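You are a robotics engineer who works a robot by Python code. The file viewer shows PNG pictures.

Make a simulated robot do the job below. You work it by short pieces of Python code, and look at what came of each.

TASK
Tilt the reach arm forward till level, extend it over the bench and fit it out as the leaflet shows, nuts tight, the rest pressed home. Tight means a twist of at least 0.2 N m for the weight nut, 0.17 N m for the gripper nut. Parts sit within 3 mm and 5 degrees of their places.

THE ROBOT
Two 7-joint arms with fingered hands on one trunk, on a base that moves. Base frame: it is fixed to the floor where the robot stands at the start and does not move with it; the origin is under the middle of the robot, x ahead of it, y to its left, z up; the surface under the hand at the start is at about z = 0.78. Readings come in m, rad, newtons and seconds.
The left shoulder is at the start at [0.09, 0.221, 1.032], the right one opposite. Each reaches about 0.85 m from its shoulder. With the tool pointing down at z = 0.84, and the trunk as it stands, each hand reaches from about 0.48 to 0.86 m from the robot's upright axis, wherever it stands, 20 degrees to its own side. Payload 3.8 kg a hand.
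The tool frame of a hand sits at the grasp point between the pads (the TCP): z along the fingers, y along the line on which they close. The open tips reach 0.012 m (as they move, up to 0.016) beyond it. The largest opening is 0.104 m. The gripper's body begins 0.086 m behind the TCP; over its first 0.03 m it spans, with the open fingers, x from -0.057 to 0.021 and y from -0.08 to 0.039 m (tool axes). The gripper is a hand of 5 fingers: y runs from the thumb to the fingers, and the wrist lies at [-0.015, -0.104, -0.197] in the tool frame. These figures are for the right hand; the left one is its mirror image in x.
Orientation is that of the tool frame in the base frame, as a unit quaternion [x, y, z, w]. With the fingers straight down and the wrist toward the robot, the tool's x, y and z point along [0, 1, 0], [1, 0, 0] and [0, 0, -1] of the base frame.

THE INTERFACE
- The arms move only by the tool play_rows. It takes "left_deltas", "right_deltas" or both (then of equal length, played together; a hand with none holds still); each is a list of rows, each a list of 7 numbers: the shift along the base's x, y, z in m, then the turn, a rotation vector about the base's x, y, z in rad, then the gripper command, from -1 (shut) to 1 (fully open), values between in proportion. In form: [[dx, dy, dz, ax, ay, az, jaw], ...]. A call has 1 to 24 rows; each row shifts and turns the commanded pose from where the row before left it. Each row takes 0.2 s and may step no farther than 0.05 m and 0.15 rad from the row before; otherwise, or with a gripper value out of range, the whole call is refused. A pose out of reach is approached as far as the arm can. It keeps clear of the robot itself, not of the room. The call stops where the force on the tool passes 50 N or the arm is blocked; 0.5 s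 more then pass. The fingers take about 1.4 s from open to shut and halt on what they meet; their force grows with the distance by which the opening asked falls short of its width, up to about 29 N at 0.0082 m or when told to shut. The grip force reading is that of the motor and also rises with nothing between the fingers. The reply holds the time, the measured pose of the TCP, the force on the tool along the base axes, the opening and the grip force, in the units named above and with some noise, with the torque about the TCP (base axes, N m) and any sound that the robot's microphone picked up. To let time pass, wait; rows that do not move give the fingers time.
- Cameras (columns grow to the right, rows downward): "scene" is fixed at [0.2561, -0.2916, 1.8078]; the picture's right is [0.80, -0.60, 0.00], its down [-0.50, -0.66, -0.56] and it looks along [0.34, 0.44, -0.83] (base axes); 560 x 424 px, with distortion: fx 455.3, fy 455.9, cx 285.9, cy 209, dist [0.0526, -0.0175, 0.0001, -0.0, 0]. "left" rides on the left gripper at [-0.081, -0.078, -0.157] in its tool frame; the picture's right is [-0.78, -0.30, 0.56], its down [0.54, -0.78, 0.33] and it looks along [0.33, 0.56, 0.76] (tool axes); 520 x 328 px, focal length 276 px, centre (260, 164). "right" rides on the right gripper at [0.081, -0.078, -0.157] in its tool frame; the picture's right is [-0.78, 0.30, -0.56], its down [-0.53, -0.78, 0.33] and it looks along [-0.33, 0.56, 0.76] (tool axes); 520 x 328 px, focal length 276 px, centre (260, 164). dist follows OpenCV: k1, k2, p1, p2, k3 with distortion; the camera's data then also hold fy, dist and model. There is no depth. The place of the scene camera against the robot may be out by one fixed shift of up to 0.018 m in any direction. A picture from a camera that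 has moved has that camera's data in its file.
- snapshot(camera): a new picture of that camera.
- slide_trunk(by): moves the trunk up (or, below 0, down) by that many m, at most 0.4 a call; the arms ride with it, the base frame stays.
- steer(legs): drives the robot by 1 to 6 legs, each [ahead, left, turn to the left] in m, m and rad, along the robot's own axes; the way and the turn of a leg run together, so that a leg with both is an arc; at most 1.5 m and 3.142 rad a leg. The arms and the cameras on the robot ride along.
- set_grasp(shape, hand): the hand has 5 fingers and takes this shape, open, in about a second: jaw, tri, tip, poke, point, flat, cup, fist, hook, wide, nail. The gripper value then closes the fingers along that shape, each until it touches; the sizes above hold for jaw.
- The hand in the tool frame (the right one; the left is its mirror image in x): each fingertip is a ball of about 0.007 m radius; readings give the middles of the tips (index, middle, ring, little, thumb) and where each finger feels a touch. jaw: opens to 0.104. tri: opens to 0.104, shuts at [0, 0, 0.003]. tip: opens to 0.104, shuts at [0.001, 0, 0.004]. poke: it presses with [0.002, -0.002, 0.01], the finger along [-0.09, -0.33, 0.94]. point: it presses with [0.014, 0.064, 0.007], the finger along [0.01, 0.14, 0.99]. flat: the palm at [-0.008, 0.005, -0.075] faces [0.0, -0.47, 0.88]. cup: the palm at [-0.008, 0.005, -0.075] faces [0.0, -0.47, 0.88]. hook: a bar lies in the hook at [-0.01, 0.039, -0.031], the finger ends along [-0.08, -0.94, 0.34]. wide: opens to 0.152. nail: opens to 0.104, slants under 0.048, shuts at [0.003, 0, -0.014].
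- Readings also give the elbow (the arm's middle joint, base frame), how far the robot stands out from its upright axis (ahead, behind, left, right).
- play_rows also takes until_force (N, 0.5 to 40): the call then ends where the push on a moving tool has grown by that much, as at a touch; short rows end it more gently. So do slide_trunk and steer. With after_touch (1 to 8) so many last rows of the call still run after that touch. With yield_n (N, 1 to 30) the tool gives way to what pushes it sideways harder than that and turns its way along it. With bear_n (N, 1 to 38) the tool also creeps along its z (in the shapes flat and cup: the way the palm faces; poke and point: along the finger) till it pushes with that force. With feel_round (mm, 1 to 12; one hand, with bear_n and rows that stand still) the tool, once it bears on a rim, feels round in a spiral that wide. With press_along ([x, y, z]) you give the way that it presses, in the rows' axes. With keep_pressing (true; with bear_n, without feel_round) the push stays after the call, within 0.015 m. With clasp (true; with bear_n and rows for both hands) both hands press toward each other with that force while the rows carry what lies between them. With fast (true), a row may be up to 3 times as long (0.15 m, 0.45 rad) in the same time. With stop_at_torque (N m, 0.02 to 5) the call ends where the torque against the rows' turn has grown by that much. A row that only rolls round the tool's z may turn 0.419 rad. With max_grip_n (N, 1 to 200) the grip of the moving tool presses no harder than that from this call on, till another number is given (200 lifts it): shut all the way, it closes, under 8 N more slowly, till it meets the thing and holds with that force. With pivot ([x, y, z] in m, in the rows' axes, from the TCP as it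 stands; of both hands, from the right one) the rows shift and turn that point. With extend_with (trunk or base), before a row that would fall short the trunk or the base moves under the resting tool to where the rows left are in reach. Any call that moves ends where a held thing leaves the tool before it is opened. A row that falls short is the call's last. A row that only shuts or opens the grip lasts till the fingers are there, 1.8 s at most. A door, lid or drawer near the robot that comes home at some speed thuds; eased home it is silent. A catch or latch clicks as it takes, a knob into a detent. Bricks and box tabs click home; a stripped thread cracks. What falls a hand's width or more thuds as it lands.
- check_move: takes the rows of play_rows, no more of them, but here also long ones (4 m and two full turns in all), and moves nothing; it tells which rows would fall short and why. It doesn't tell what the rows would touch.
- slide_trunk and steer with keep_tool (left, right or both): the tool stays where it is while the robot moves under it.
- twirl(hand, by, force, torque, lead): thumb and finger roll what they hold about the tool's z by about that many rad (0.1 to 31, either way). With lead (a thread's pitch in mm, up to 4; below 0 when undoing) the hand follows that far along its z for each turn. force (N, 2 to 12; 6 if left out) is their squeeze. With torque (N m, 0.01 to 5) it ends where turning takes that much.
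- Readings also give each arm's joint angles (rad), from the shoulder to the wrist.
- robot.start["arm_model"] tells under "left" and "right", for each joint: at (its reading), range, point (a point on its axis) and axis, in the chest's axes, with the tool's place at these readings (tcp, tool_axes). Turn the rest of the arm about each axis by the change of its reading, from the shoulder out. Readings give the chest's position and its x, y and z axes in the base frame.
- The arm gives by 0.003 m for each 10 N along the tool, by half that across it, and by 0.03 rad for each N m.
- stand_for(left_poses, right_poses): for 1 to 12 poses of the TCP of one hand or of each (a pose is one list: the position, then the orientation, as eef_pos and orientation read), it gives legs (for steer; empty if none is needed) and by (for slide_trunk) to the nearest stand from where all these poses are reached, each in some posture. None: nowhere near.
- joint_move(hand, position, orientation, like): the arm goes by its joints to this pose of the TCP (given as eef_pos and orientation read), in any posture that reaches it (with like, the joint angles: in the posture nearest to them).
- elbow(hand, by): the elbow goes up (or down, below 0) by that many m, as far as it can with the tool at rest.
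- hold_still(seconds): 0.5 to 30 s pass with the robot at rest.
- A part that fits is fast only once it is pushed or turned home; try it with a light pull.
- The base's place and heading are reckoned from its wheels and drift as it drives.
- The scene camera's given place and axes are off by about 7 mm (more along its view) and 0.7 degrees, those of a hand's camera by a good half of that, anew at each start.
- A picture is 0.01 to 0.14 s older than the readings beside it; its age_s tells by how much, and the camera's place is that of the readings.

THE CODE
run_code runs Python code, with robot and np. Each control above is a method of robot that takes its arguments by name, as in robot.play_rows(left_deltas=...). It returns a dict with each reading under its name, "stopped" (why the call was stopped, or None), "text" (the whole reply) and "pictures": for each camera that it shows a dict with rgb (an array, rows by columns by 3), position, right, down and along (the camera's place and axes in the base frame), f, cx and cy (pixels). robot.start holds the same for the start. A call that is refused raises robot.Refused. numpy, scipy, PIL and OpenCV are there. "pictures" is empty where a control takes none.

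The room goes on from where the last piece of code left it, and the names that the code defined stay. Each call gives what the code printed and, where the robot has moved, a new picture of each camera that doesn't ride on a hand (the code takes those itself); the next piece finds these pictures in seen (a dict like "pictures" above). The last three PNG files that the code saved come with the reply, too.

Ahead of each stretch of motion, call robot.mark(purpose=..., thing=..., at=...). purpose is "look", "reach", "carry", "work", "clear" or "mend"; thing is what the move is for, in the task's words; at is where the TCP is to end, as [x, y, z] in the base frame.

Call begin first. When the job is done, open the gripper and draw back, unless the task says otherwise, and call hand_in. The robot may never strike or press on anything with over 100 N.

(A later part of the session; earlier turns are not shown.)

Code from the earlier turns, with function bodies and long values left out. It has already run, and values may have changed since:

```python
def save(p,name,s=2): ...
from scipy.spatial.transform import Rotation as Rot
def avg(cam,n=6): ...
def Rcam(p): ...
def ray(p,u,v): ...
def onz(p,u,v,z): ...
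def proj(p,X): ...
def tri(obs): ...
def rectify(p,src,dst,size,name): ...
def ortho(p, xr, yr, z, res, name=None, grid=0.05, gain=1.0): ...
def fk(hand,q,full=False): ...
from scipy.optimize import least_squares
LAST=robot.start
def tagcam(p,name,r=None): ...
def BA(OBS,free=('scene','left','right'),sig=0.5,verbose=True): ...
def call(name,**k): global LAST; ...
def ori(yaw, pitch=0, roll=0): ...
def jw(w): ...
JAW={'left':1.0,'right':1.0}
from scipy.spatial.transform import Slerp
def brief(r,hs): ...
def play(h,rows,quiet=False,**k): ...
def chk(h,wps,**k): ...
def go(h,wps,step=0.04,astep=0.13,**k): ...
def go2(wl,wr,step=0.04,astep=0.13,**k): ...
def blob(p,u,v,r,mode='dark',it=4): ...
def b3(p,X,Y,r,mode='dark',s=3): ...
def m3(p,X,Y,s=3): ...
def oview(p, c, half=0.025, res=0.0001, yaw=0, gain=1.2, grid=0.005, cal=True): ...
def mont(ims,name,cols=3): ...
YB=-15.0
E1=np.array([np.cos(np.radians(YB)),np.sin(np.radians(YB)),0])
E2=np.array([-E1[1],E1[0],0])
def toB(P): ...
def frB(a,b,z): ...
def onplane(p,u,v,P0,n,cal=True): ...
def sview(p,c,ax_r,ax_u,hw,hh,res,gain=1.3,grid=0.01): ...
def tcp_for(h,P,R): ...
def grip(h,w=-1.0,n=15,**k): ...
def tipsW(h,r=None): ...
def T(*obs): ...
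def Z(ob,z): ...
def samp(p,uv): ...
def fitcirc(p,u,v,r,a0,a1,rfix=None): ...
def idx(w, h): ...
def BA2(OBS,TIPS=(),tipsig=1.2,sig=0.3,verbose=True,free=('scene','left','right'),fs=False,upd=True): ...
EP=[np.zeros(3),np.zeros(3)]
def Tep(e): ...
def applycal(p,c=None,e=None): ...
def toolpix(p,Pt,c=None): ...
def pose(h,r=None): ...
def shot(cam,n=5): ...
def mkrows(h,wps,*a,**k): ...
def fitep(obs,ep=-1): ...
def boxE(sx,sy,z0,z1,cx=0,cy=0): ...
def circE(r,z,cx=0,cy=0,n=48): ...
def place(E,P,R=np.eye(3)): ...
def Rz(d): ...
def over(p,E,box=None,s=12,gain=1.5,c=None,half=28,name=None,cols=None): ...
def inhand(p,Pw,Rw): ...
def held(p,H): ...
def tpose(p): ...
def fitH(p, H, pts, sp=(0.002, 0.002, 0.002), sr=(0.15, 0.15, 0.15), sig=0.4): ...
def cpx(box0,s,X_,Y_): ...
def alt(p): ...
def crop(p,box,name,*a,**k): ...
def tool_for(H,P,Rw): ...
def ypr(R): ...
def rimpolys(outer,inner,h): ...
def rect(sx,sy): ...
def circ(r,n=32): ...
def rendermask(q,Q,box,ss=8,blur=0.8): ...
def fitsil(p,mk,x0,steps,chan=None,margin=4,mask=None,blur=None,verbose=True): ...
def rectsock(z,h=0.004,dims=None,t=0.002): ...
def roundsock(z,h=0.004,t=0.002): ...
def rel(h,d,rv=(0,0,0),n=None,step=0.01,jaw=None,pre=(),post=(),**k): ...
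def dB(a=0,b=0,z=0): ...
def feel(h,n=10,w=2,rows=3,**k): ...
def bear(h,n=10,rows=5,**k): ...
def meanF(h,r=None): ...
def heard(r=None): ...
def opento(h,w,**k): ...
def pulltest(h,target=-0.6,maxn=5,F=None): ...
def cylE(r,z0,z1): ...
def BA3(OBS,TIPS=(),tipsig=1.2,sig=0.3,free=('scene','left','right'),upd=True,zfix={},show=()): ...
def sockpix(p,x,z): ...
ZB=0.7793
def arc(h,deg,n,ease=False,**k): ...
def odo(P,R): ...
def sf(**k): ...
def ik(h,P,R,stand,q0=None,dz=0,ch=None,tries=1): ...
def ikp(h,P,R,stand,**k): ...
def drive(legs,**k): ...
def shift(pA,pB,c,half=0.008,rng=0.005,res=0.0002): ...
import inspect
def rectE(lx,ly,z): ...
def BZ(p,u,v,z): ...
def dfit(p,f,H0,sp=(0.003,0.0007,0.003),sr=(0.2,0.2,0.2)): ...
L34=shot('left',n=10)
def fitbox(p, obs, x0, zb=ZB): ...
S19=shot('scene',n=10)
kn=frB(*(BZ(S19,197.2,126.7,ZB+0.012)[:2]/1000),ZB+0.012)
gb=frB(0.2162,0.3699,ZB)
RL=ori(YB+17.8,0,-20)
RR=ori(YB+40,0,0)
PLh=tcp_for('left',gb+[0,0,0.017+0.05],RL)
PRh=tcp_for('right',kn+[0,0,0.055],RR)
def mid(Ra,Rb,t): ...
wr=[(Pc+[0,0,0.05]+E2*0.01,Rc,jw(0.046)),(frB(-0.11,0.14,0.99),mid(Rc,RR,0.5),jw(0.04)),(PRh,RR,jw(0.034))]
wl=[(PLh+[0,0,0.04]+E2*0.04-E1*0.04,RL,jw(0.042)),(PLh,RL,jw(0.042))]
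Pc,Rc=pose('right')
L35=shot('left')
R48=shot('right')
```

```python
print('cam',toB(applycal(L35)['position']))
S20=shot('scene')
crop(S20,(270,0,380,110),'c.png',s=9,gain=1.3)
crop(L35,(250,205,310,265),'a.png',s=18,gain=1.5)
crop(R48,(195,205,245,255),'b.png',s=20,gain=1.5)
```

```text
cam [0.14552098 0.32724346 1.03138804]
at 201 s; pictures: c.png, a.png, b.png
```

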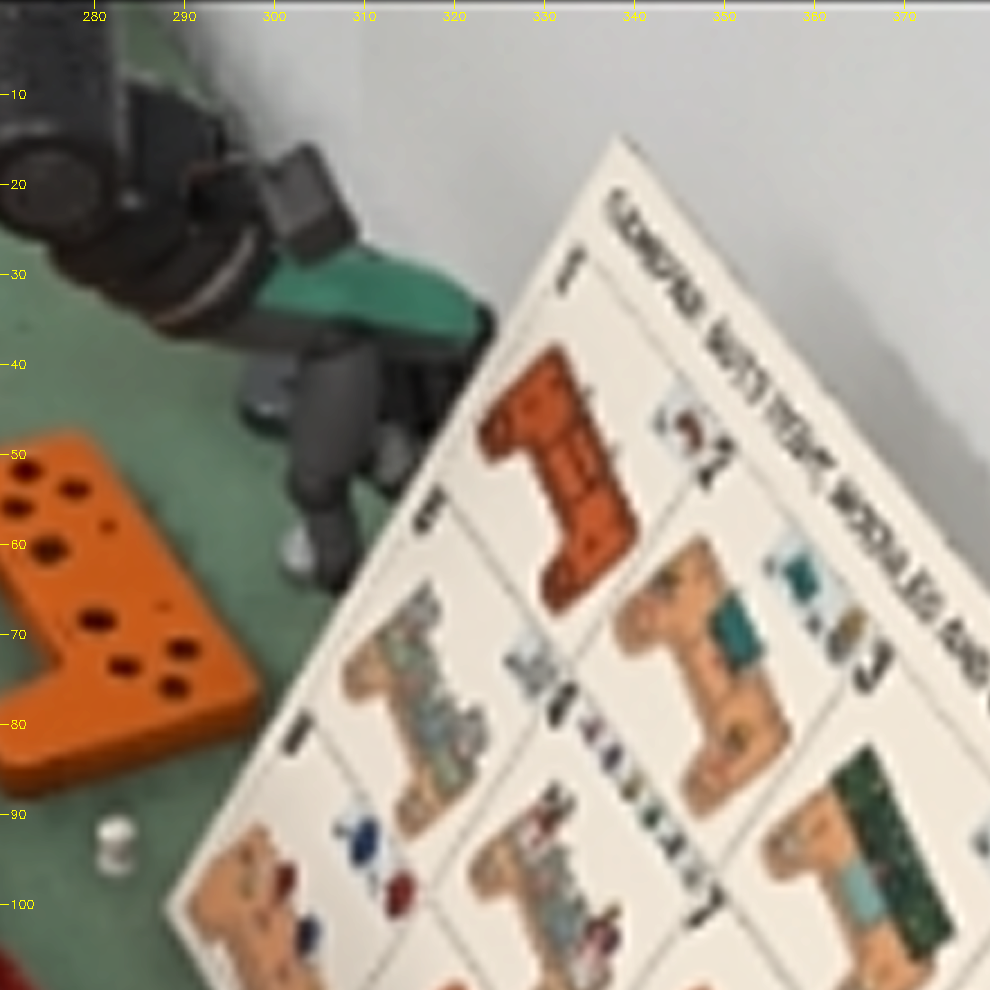

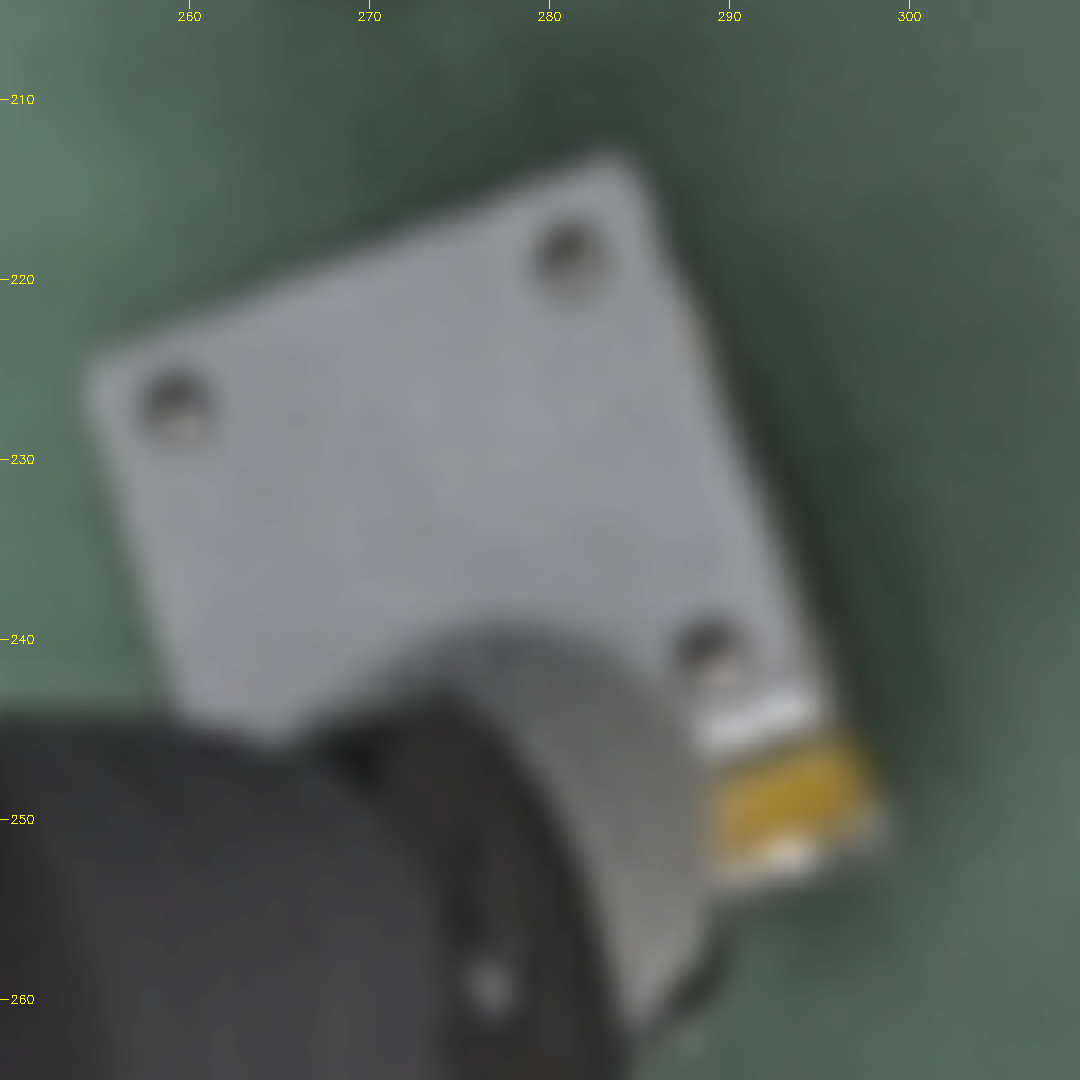

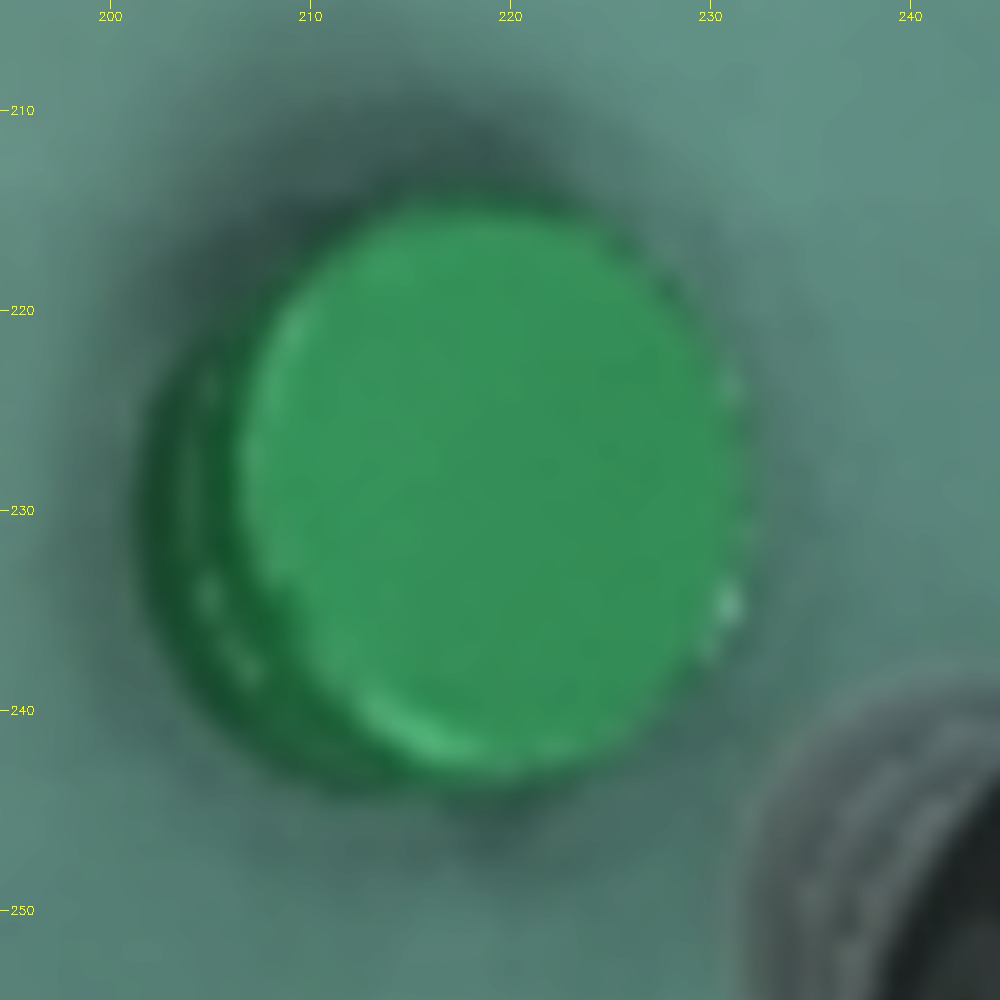

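```python
for o1,o2 in [((320,62.2),(281.2,218.9)),((315.3,71.3),(259.3,227)),((331,63.2),(289,241.3))]:
    T((L34,)+o1,(L35,)+o2)
gbx2=fitbox(L35,[(1,-1,1,284.3,212.7),(1,1,1,253.8,224.6),(-1,-1,1,295,243.5),(-1,-1,0,298.8,251)],[0.218,0.37,18,0.028,0.024])
def fitcyl(p,top,bot,x0,zb=ZB,fixh=None,sameR=True):
    pc=applycal(p)
    def f(x):
        h=x[3] if fixh is None else fixh
        c=frB(x[0],x[1],0)[:2]
        r=[np.linalg.norm(onz(pc,u,v,zb+h)[:2]-c)-x[2] for u,v in top]+[np.linalg.norm(onz(pc,u,v,zb)[:2]-c)-x[2] for u,v in bot]
        if fixh is not None: r.append(x[3]-fixh)
        return np.array(r)*1000
    s=least_squares(f,x0,x_scale=.001); print(np.round(s.x,4),np.round(s.fun,1)); return s.x
knx=fitcyl(R48,[(218.5,214),(206.3,228),(232,228),(219,243.7),(210,217.5),(228.5,218.5),(229,239),(210,239)],[(201.2,230),(203,222.5),(204,239),(209,243.3)],[-0.206,0.307,0.011,0.012])
T((S19,197.2,126.7),(R48,219.1,228.8))
T((S19,187.8,113.2),(R48,539/3-0.33,488/3-0.33))
T((S19,202.2,96.6),(R48,636/3-0.33,285/3-0.33))
crop(R48,(375,80,425,125),'a.png',s=20,gain=1.3)
```

```text
[1.0712 0.5875 0.8095] [0.2246 0.3657 0.8095] [[0.4, 0.1], [-0.5, -0.7]]
[1.0705 0.6072 0.8103] [0.2188 0.3846 0.8103] [[0.3, 0.1], [-0.4, -0.6]]
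[1.0512 0.5873 0.8099] [0.2053 0.3603 0.8099] [[0.6, 0.0], [-0.7, -1.0]]
[ 0.2132  0.3732 15.8845  0.0282  0.0255] [-0.4  0.2  0.1 -0.3  0.   0.2  0.3 -0.2]
[-0.2069  0.3074  0.0123  0.0101] [-0.  -0.3 -0.3  0.3  0.1  0.1  0.1  0.  -0.   0.2 -0.  -0.1]
[0.6396 0.6429 0.7903] [-0.2067  0.3076  0.7903] [[-0.2, 0.3], [1.0, -0.9]]
[0.646  0.7082 0.7918] [-0.2174  0.3722  0.7918] [[-0.2, 0.2], [0.7, -0.6]]
[0.7232 0.7506 0.7863] [-0.1538  0.4332  0.7863] [[-0.0, 0.1], [0.3, -0.4]]
at 201 s; pictures: a.png
```

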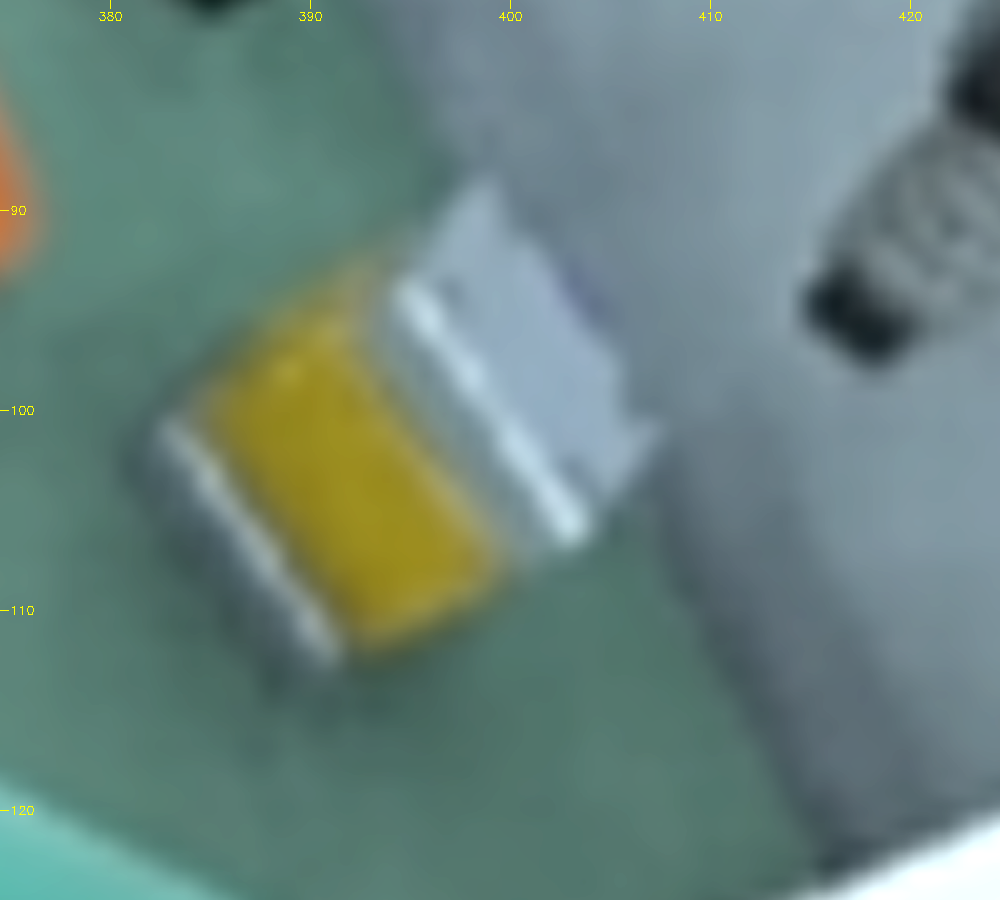

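```python
cor=[BZ(L35,*uv,ZB+0.030) for uv in [(284.3,212.7),(253.8,224.6),(295,243.5)]]
print(cor)
cg=(cor[1]+cor[2])/2/1000; print(cg, np.degrees(np.arctan2(*(cor[0]-cor[2])[[1,0]])),np.degrees(np.arctan2(*(cor[1]-cor[0])[[1,0]]))-90)
gb=frB(cg[0],cg[1],ZB); gyaw=16.2
kn=frB(-0.2069,0.3074,ZB)
RL=ori(YB+gyaw,0,-20)
PLg=tcp_for('left',gb+[0,0,0.017],RL)
PRg=tcp_for('right',kn,RR); PRg[2]=ZB+0.0135
JAW['right']=jw(0.036)
robot.mark(purpose='reach',thing='gearbox (left hand) and green knob (right hand)',at=[float(x) for x in PLg])
go2([(PLg+[0,0,0.02],RL,jw(0.042)),(PLg,RL,jw(0.042))],[(PRg+[0,0,0.02],RR,jw(0.037)),(PRg,RR,jw(0.037))],step=0.015)
L36=shot('left'); R49=shot('right')
GBX=boxE(0.028,0.028,0,0.030); KNB=cylE(0.0122,0,0.0105)
a=over(L36,place(GBX,gb,Rz(YB+gyaw)),box=(220,160,320,260),s=9,name='/tmp/x.png')
b=over(R49,place(KNB,kn),box=(200,160,300,260),s=9,name='/tmp/x.png')
mont([a,b],'a.png',2)
print(toB(pose('left')[0])-toB(PLg),toB(pose('right')[0])-toB(PRg))
```

```text
[array([229.2, 362.4, 809.3]), array([221.1, 389.4, 809.3]), array([202.5, 355.2, 809.3])]
[0.2118 0.3723 0.8093] 15.091572678594861 16.69924423399361
left p [1.0606 0.6017 0.7986] F [0.2, 0.4, -0.4] T [-0.03, 0.01, 0.0] w 0.0416 gf 0.1 q [1.337, 0.651, -0.846, 1.262, 0.862, -1.079, 0.829]
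right p [0.6392 0.6405 0.794 ] F [-0.5, -0.7, -0.6] T [0.01, -0.01, 0.0] w 0.0344 gf 0.0 q [2.094, 0.054, -1.815, 2.154, 0.962, -1.19, 1.604]
stopped: None | time_s: 202.0 | left joints allow a turn about the tool's z of: [1.222, -1.222] | right joints allow a turn about the tool's z of: [1.571, -3.316]
[-0.00058357  0.00255558 -0.00071531] [-7.18623240e-05 -1.70219537e-03  1.20000000e-03]
at 202 s; pictures: scene, x.png, a.png
```

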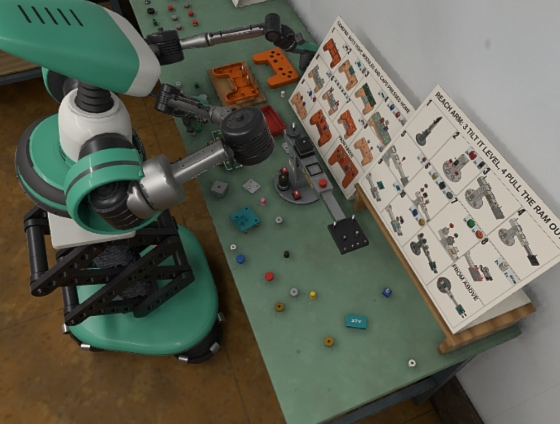

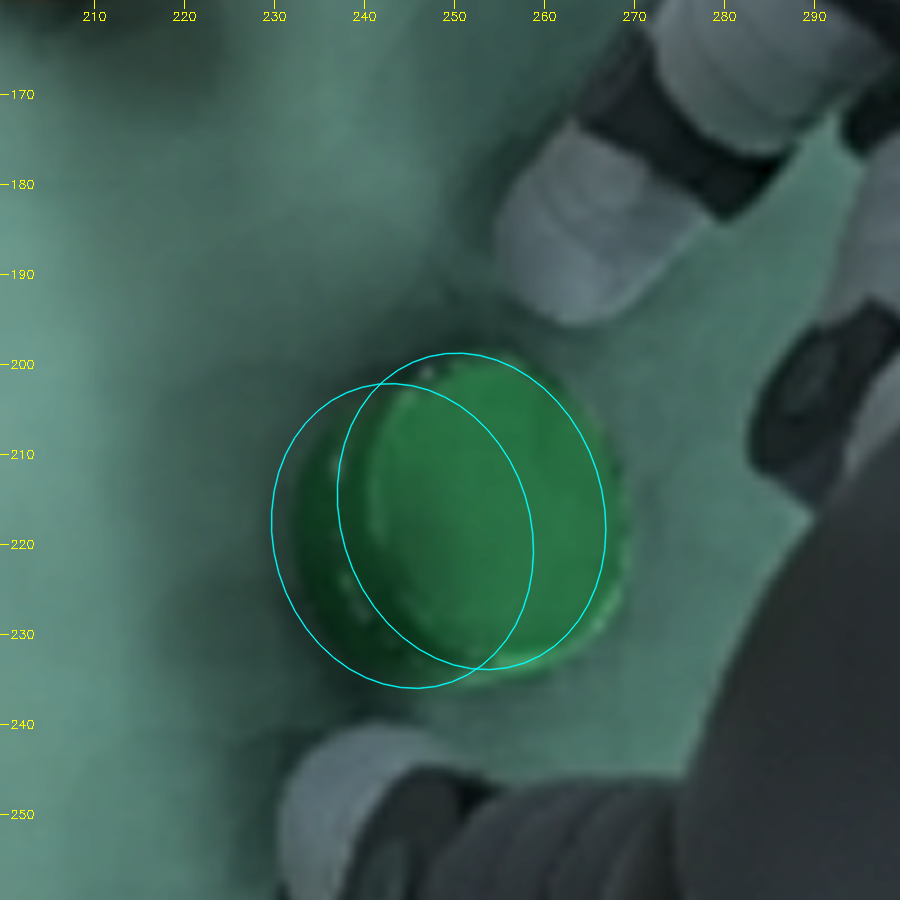

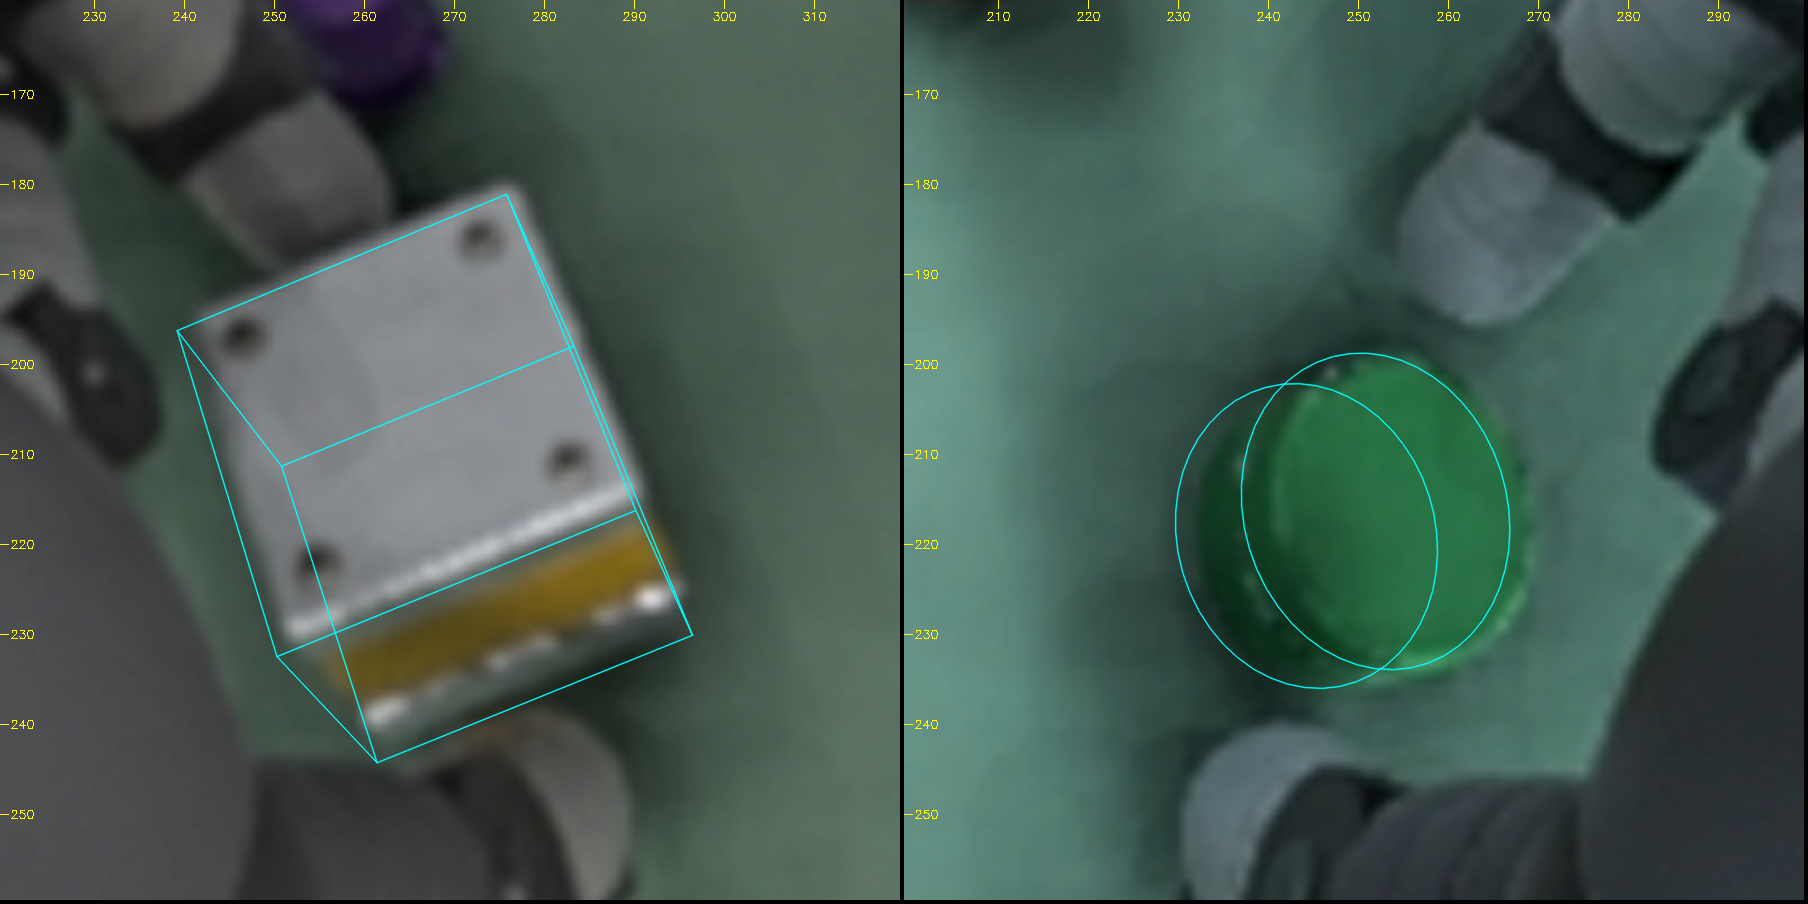

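```python
k2=fitcyl(R49,[(240.3,214),(269.3,219),(253.5,198.7),(256.5,234.3),(266,229),(264,204.5),(244,203.5)],[(232,218.5),(235.5,228.5),(234,209.5)],[-0.206,0.307,0.012,0.011])
kn2=frB(k2[0],k2[1],ZB)
print('knob in tool',np.round(inhand(R49,kn2,np.eye(3))[0]*1000,1), np.round(tpose(R49)[0],4), np.round(pose('right')[0],4))
g2=fitbox(L36,[(1,-1,1,277,179.5),(1,1,1,240,195.3),(-1,-1,1,291.2,215),(-1,1,1,251.2,231.6),(-1,-1,0,296.7,229),(-1,1,0,262,243.3)],[0.212,0.372,16,0.028,0.03])
gb2=frB(g2[0],g2[1],ZB)
print('gb pinch in tool',np.round(inhand(L36,gb2+[0,0,0.017],np.eye(3))[0]*1000,1))
print(LAST['right_fingertips'],LAST['left_fingertips'])
```

```text
[-0.2053  0.3065  0.0121  0.0113] [-0.2 -0.1  0.3  0.3 -0.1 -0.1 -0.1  0.1 -0.2  0.1]
knob in tool [-0.6  0.5 15.3] [0.64   0.6419 0.7946] [0.6392 0.6405 0.794 ]
[ 0.2127  0.3718 16.1903  0.0283  0.0296] [-0.3  0.4 -0.1 -0.2  0.   0.1 -0.1 -0.1  0.6 -0.1 -0.  -0.1]
gb pinch in tool [-3.2 -0.8  4.1]
[[0.0007, 0.025, 0.0043], [-0.0091, -0.003, -0.0479], [-0.0252, -0.0069, -0.0548], [-0.0377, -0.0085, -0.061], [-0.0001, -0.0258, 0.0025]] [[0.0005, 0.0273, 0.0047], [0.0095, -0.0037, -0.0468], [0.0241, -0.0071, -0.0556], [0.0366, -0.008, -0.0618], [0.0007, -0.0287, 0.0027]]
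at 202 s; pictures: none, as the robot has not moved
```

```python
def dW(d): # world shift -> row shift
    Re,_=Tep(EP[-1]); return Re.T@np.asarray(d,float)
Rr_=pose('right')[1]; Rl_=pose('left')[1]
dr=dW(Rr_@np.array([-0.0011,0.0007,0.0023])); dl=dW(Rl_@np.array([-0.0028,-0.0002,0.0003]))
r=call('play_rows',left_deltas=[[*dl,0,0,0,JAW['left']],[0,0,0,0,0,0,JAW['left']],[0,0,0,0,0,0,-1]],right_deltas=[[*dr,0,0,0,JAW['right']],[0,0,0,0,0,0,JAW['right']],[0,0,0,0,0,0,-1]],max_grip_n=14)
JAW['left']=JAW['right']=-1
print(r['stopped'],r['left_gripper_width'],r['right_gripper_width'],r['left_finger_force'],r['right_finger_force'],r.get('left_touch'),r.get('right_touch'),r['left_wrist_force'],r['right_wrist_force'],r['right_eef_pos'])
L37=shot('left'); R50=shot('right')
a=crop(L37,(220,160,320,260),'/tmp/x.png',s=9); b=crop(R50,(200,160,300,260),'/tmp/x.png',s=9)
mont([a,b],'a.png',2)
```

```text
None 0.0214 0.0182 14.9 13.7 [[0.0, 0.0128, 0.0035], None, None, None, [-0.0006, -0.0127, 0.0028]] [[0.0015, 0.0126, 0.0057], None, None, None, [0.0015, -0.0114, 0.0033]] [-0.6, 0.3, -0.6] [0.8, -0.7, 3.0] [0.6443, 0.6452, 0.7921]
at 204 s; pictures: scene, a.png
```

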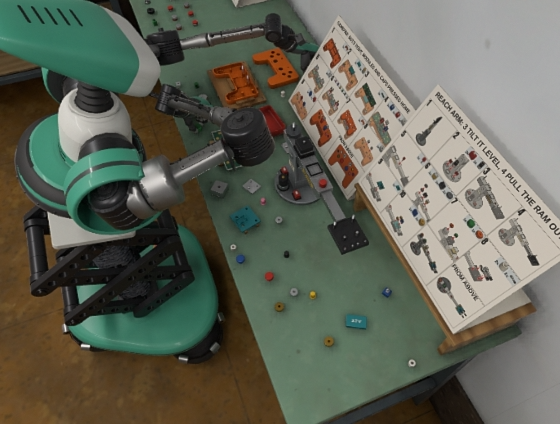

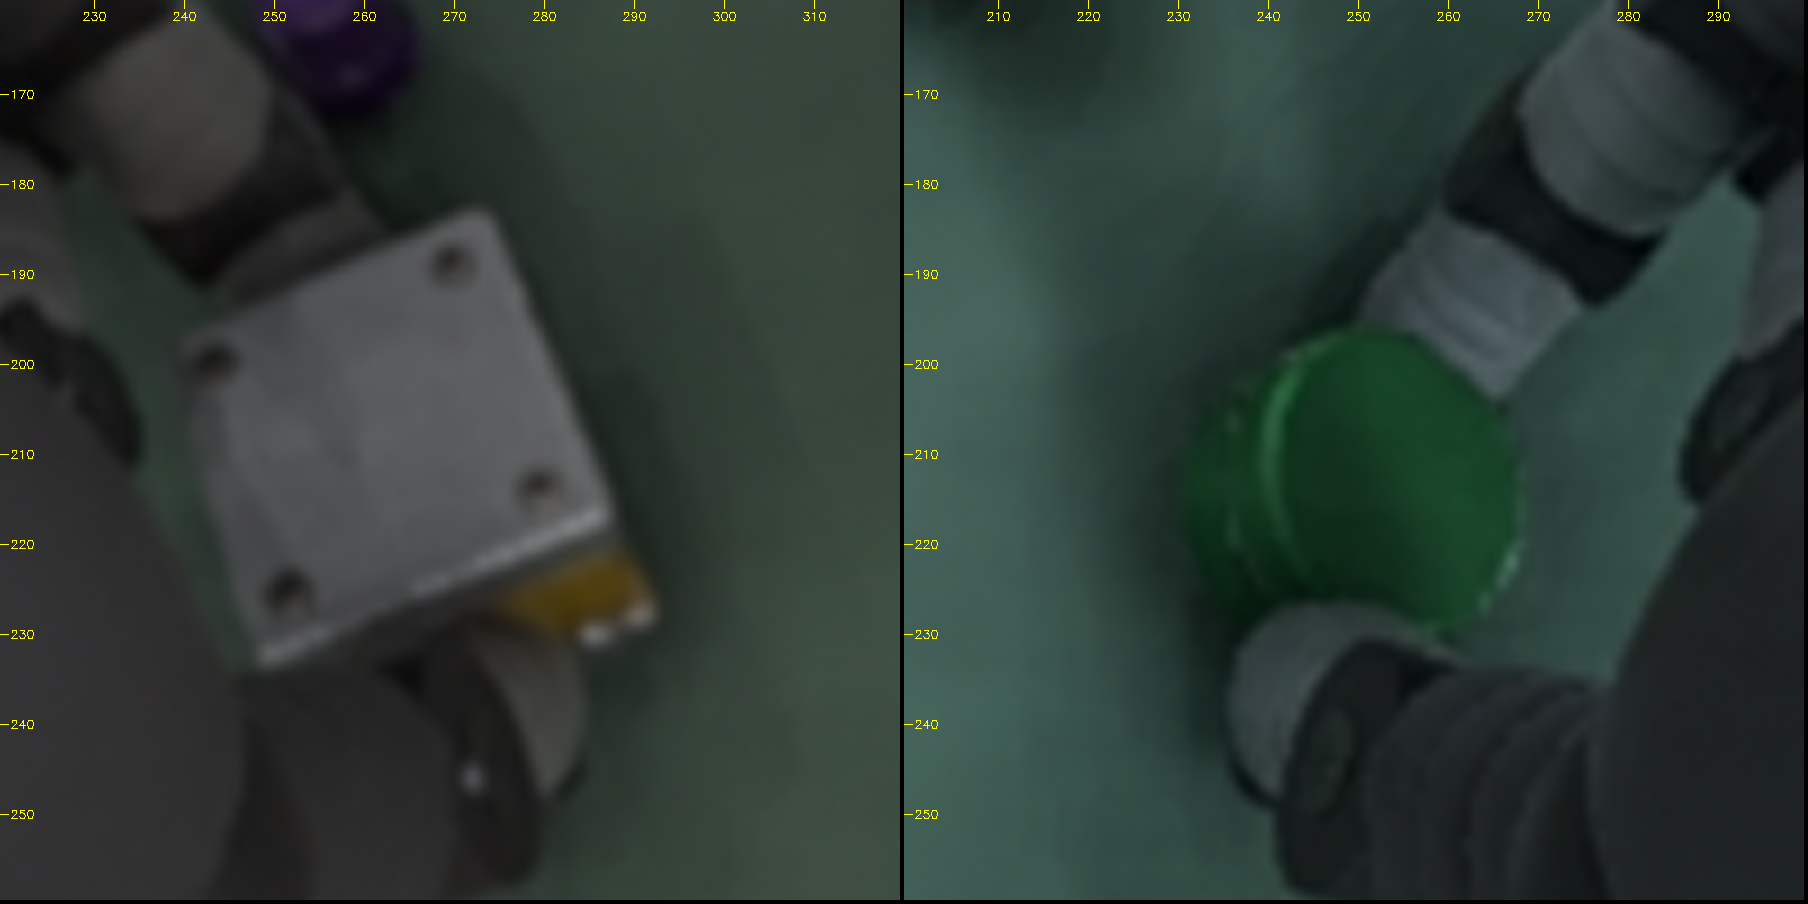

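```python
def scr(p,px,z):
    q=np.array([toB(onz(applycal(p),u,v,z)) for u,v in px]); 
    c=q.mean(0); print(np.round(q*1000,1),np.round(c*1000,1))
    yaw=np.degrees(np.arctan2(*((q[0]-q[2])+(q[1]-q[3]))[[1,0]])); yaw2=np.degrees(np.arctan2(*((q[1]-q[0])+(q[3]-q[2]))[[1,0]]))-90
    print(yaw,yaw2,np.linalg.norm(q[0]-q[2]),np.linalg.norm(q[0]-q[1])); return c,(yaw+yaw2)/2
px37=[(269.7,189),(243.5,199.7),(279.5,213.7),(251.7,225.3)]
c_,y_=scr(L37,px37,ZB+0.030)
HG2=inhand(L37,frB(c_[0],c_[1],ZB),Rz(YB+y_)); print(HG2[0], HG2[0]+HG2[1]@[0,0,0.017])
k3=fitcyl(R50,[(239.5,211),(268.7,217),(250,195.8),(264.5,227),(264.5,202.5),(243,200)],[(230.7,214),(233.5,225),(233,205)],[-0.206,0.307,0.012,0.011])
HK=inhand(R50,frB(k3[0],k3[1],ZB),np.eye(3)); print(HK[0])
```

```text
[[223.5 365.4 809.3]
 [218.1 384.5 809.3]
 [204.7 359.7 809.3]
 [199.  378.8 809.3]] [211.3 372.1 809.3]
16.591022463457087 16.26918598707475 0.01971040281724043 0.019834936345515038
[ 0.00517602 -0.00123588  0.01949744] [-0.00064565 -0.00116737  0.00352548]
[-0.2043  0.3087  0.012   0.0124] [-0.1 -0.  -0.   0.1 -0.1 -0.  -0.1 -0.1  0.3]
[0.00218181 0.00102386 0.01352551]
at 204 s; pictures: none, as the robot has not moved
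```

```python
Pl_,Rl_=pose('left'); Pr_,Rr_=pose('right')
PtG,RtG=tool_for(HG2,frB(0.0028,-0.073,0.957),Rz(YB))
print(toB(PtG),ypr(RtG))
wl=[(Pl_+[0,0,0.05],Rl_,-1),(frB(0.05,0.37,0.95),mid(Rl_,RtG,0.4),-1),(frB(-0.01,0.17,1.03),RtG,-1),(frB(-0.005,-0.045,1.02),RtG,-1),(PtG,RtG,-1)]
Rpark=ori(YB+20,0,0)
wr=[(Pr_+[0,0,0.06],Rr_,-1),(frB(-0.2,0.15,0.94),mid(Rr_,Rpark,0.3),-1),(frB(-0.17,-0.25,0.99),Rpark,-1)]
chk('right',wr)
a=mkrows('left',wl,0.04,0.13); b=mkrows('right',wr,0.04,0.13); print(len(a),len(b))
n=max(len(a),len(b)); a2=a+[[0]*6+[-1]]*(n-len(a)); b2=b+[[0]*6+[-1]]*(n-len(b))
if n<=24: print(robot.check_move(left_deltas=a2,right_deltas=b2)['text'][:900])
```

```text
[ 0.00396047 -0.07118963  0.97709588] [ -0.2   0.2 -20. ]
right 18 rows: right hand would fall short: row 7, 8, 9, 10, 11, 12, 13, 14, 15, 16, 17, 18 (row 7: joint 4 at its end (1 is at the shoulder); short by 0.013 m and 0.017 rad; another posture of the arm reaches the last pose; with extend_with the robot looks for a place from which the rows are in reach)
right fingertips at the last pose, as now bent (base frame): [[0.55, 0.102, 0.985], [0.531, 0.092, 1.044], [0.529, 0.075, 1.051], [0.529, 0.064, 1.057], [0.518, 0.098, 0.987]]
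20 18
right hand would fall short: row 7, 8, 9, 10, 11, 12, 13, 14, 15, 16, 17, 18 (row 7: joint 4 at its end (1 is at the shoulder); short by 0.013 m and 0.017 rad; another posture of the arm reaches the last pose; with extend_with the robot looks for a place from which the rows are in reach)
left fingertips at the last pose, as now bent (base frame): [[0.765, 0.221, 0.974], [0.753, 0.252, 1.025], [0.754, 0.271, 1.026], [0.756, 0.283, 1.027], [0.729, 0.231, 0.975]]
right fingertips at the last pose, as now bent (base frame): [[0.55, 0.102, 0.985], [0.531, 0.092, 1.044], [0.529, 0.075, 1.051], [0.529, 0.064, 1.057], [0.518, 0.098, 0.987]]
at 204 s; pictures: scene
```

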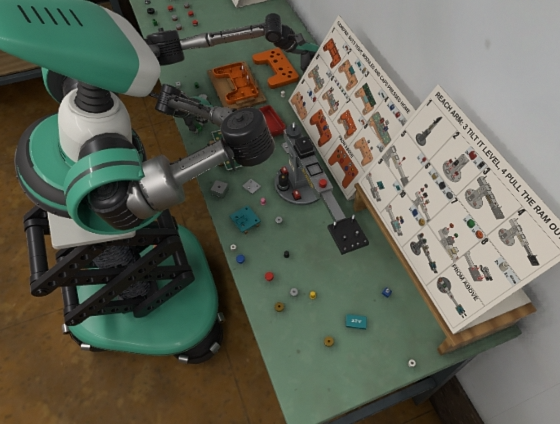

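```python
Rpark=ori(YB+0,0,0)
wr=[(Pr_+[0,0,0.05],Rr_,-1),(frB(-0.09,0.17,0.97),mid(Rr_,Rpark,0.4),-1),(frB(-0.06,-0.05,1.01),mid(Rr_,Rpark,0.7),-1),(frB(-0.09,-0.35,1.0),Rpark,-1)]
def chk2(wl,wr,step=0.04):
    a=mkrows('left',wl,step,0.13); b=mkrows('right',wr,step,0.13); print(len(a),len(b))
    n=max(len(a),len(b)); a2=a+[[0]*6+[a[-1][6]]]*(n-len(a)); b2=b+[[0]*6+[b[-1][6]]]*(n-len(b))
    if n<=24: print(robot.check_move(left_deltas=a2,right_deltas=b2)['text'].split('\nleft fingertips')[0][:900])
chk2(wl,wr)
```

```text
20 21
every row is in reach
at 204 s; pictures: scene
```

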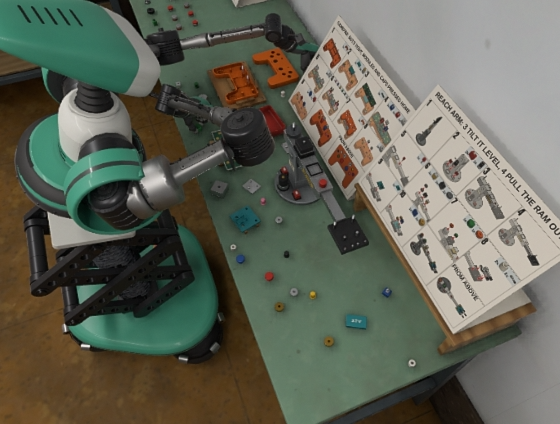

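```python
a=mkrows('left',wl,0.04,0.13); b=mkrows('right',wr,0.04,0.13)
first=np.sum([np.array(x[:6]) for x in a[:2]],0)
a=[[*(first/6),-1]]*6+a[2:]
n=max(len(a),len(b)); a2=a+[[0]*6+[-1]]*(n-len(a)); b2=b+[[0]*6+[-1]]*(n-len(b)); print(n)
robot.mark(purpose='carry',thing='gearbox',at=[float(x) for x in PtG])
r=call('play_rows',left_deltas=[list(map(float,x)) for x in a2],right_deltas=[list(map(float,x)) for x in b2])
print(r['stopped'],r['left_gripper_width'],r['right_gripper_width'],r['left_wrist_force'],r['left_joint angles'],toB(pose('left')[0]),toB(pose('right')[0]))
L38=shot('left'); R51=shot('right')
save(L38,'a.png',3); save(R51,'b.png',2)
```

```text
24
None 0.0213 0.0172 [0.2, 0.3, -1.4] [1.96, -0.059, -1.304, 1.412, 1.014, -1.461, 1.545] [ 0.00449469 -0.07096923  0.9764    ] [-0.09095931 -0.35003326  0.9997    ]
at 210 s; pictures: scene, a.png, b.png
```

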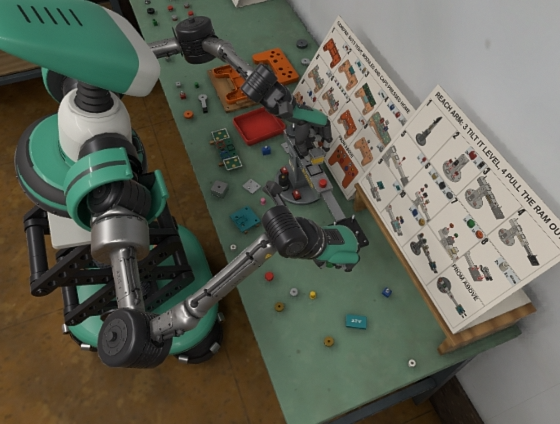

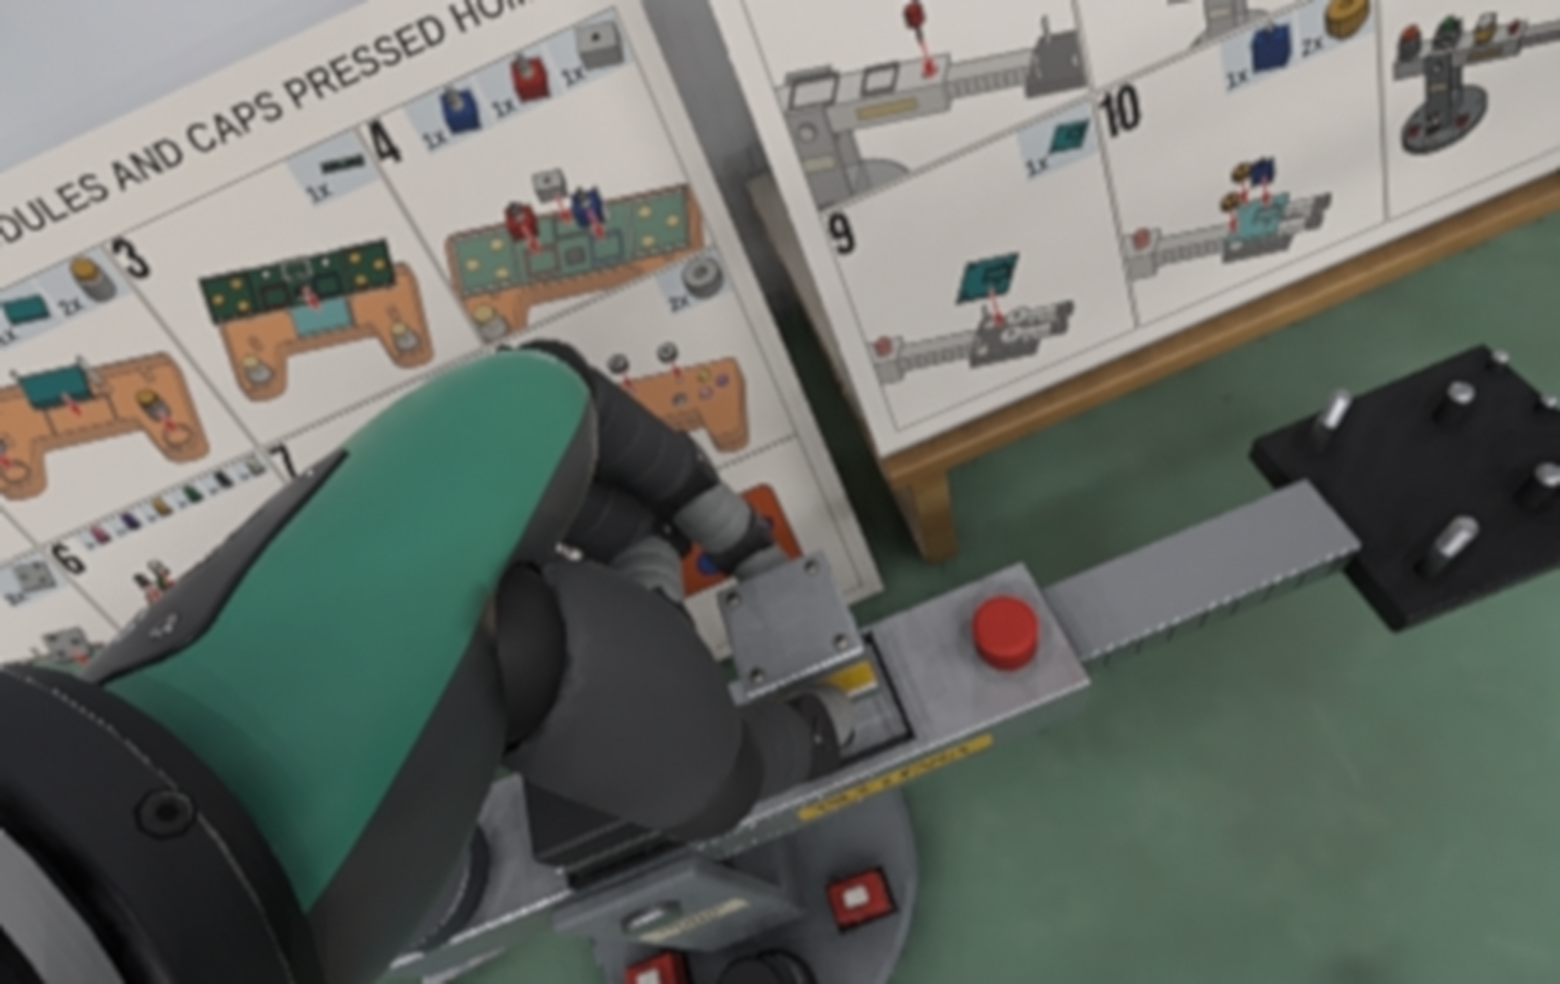

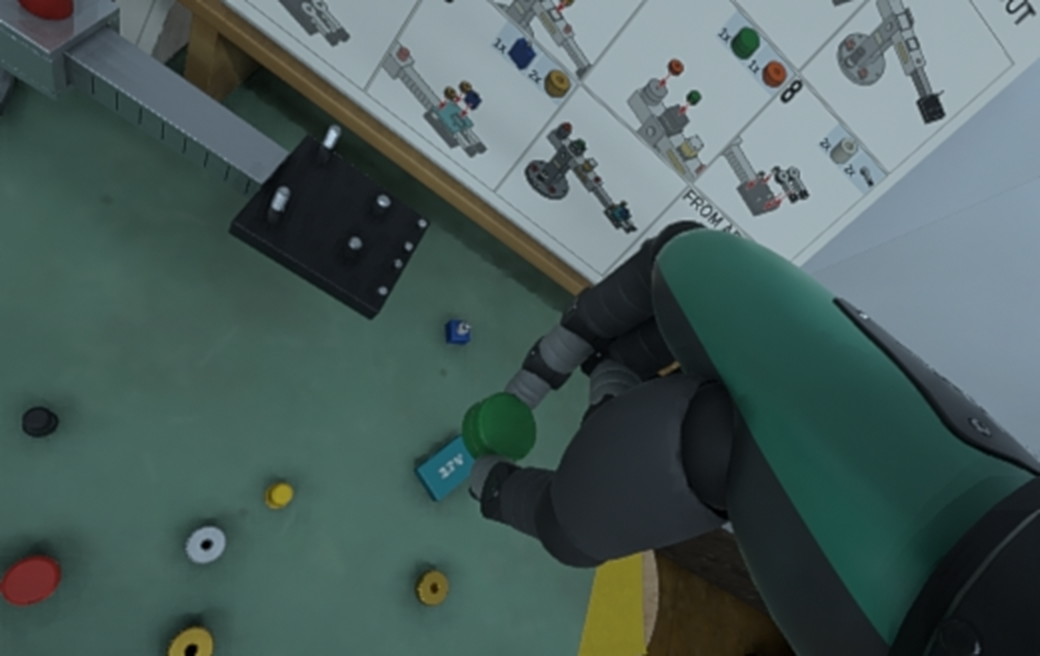

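```python
P_,R_=held(L38,HG2); print(toB(P_),Rot.from_matrix(Rz(-YB)@R_).as_euler('ZYX',degrees=True))
def sockE(lx,ly,c,yaw=0,t=0.002,h=0.004): return place(rectE(lx,ly,h)+rectE(lx+2*t,ly+2*t,h)+rectE(lx,ly,0),c,Rz(YB+yaw))
SCR=[circE(0.0015,0.030,sx*0.00988,sy*0.00988,12)[0] if isinstance(circE(0.0015,0.03),list) else circE(0.0015,0.030,sx*0.00988,sy*0.00988,12) for sx in(1,-1) for sy in (1,-1)]
E=place(rectE(0.027,0.027,0)+SCR,P_,R_)+sockE(0.029,0.029,frB(0.0028,-0.073,0.925))
over(L38,E,box=(230,175,320,265),s=13,name='b.png',gain=1.5)
crop(L38,(230,175,320,265),'a.png',s=13,gain=1.5)
```

```text
[ 0.0041295  -0.07377485  0.95725503] [-0.08207431  0.16438293  0.21800136]
at 210 s; pictures: b.png, a.png
```

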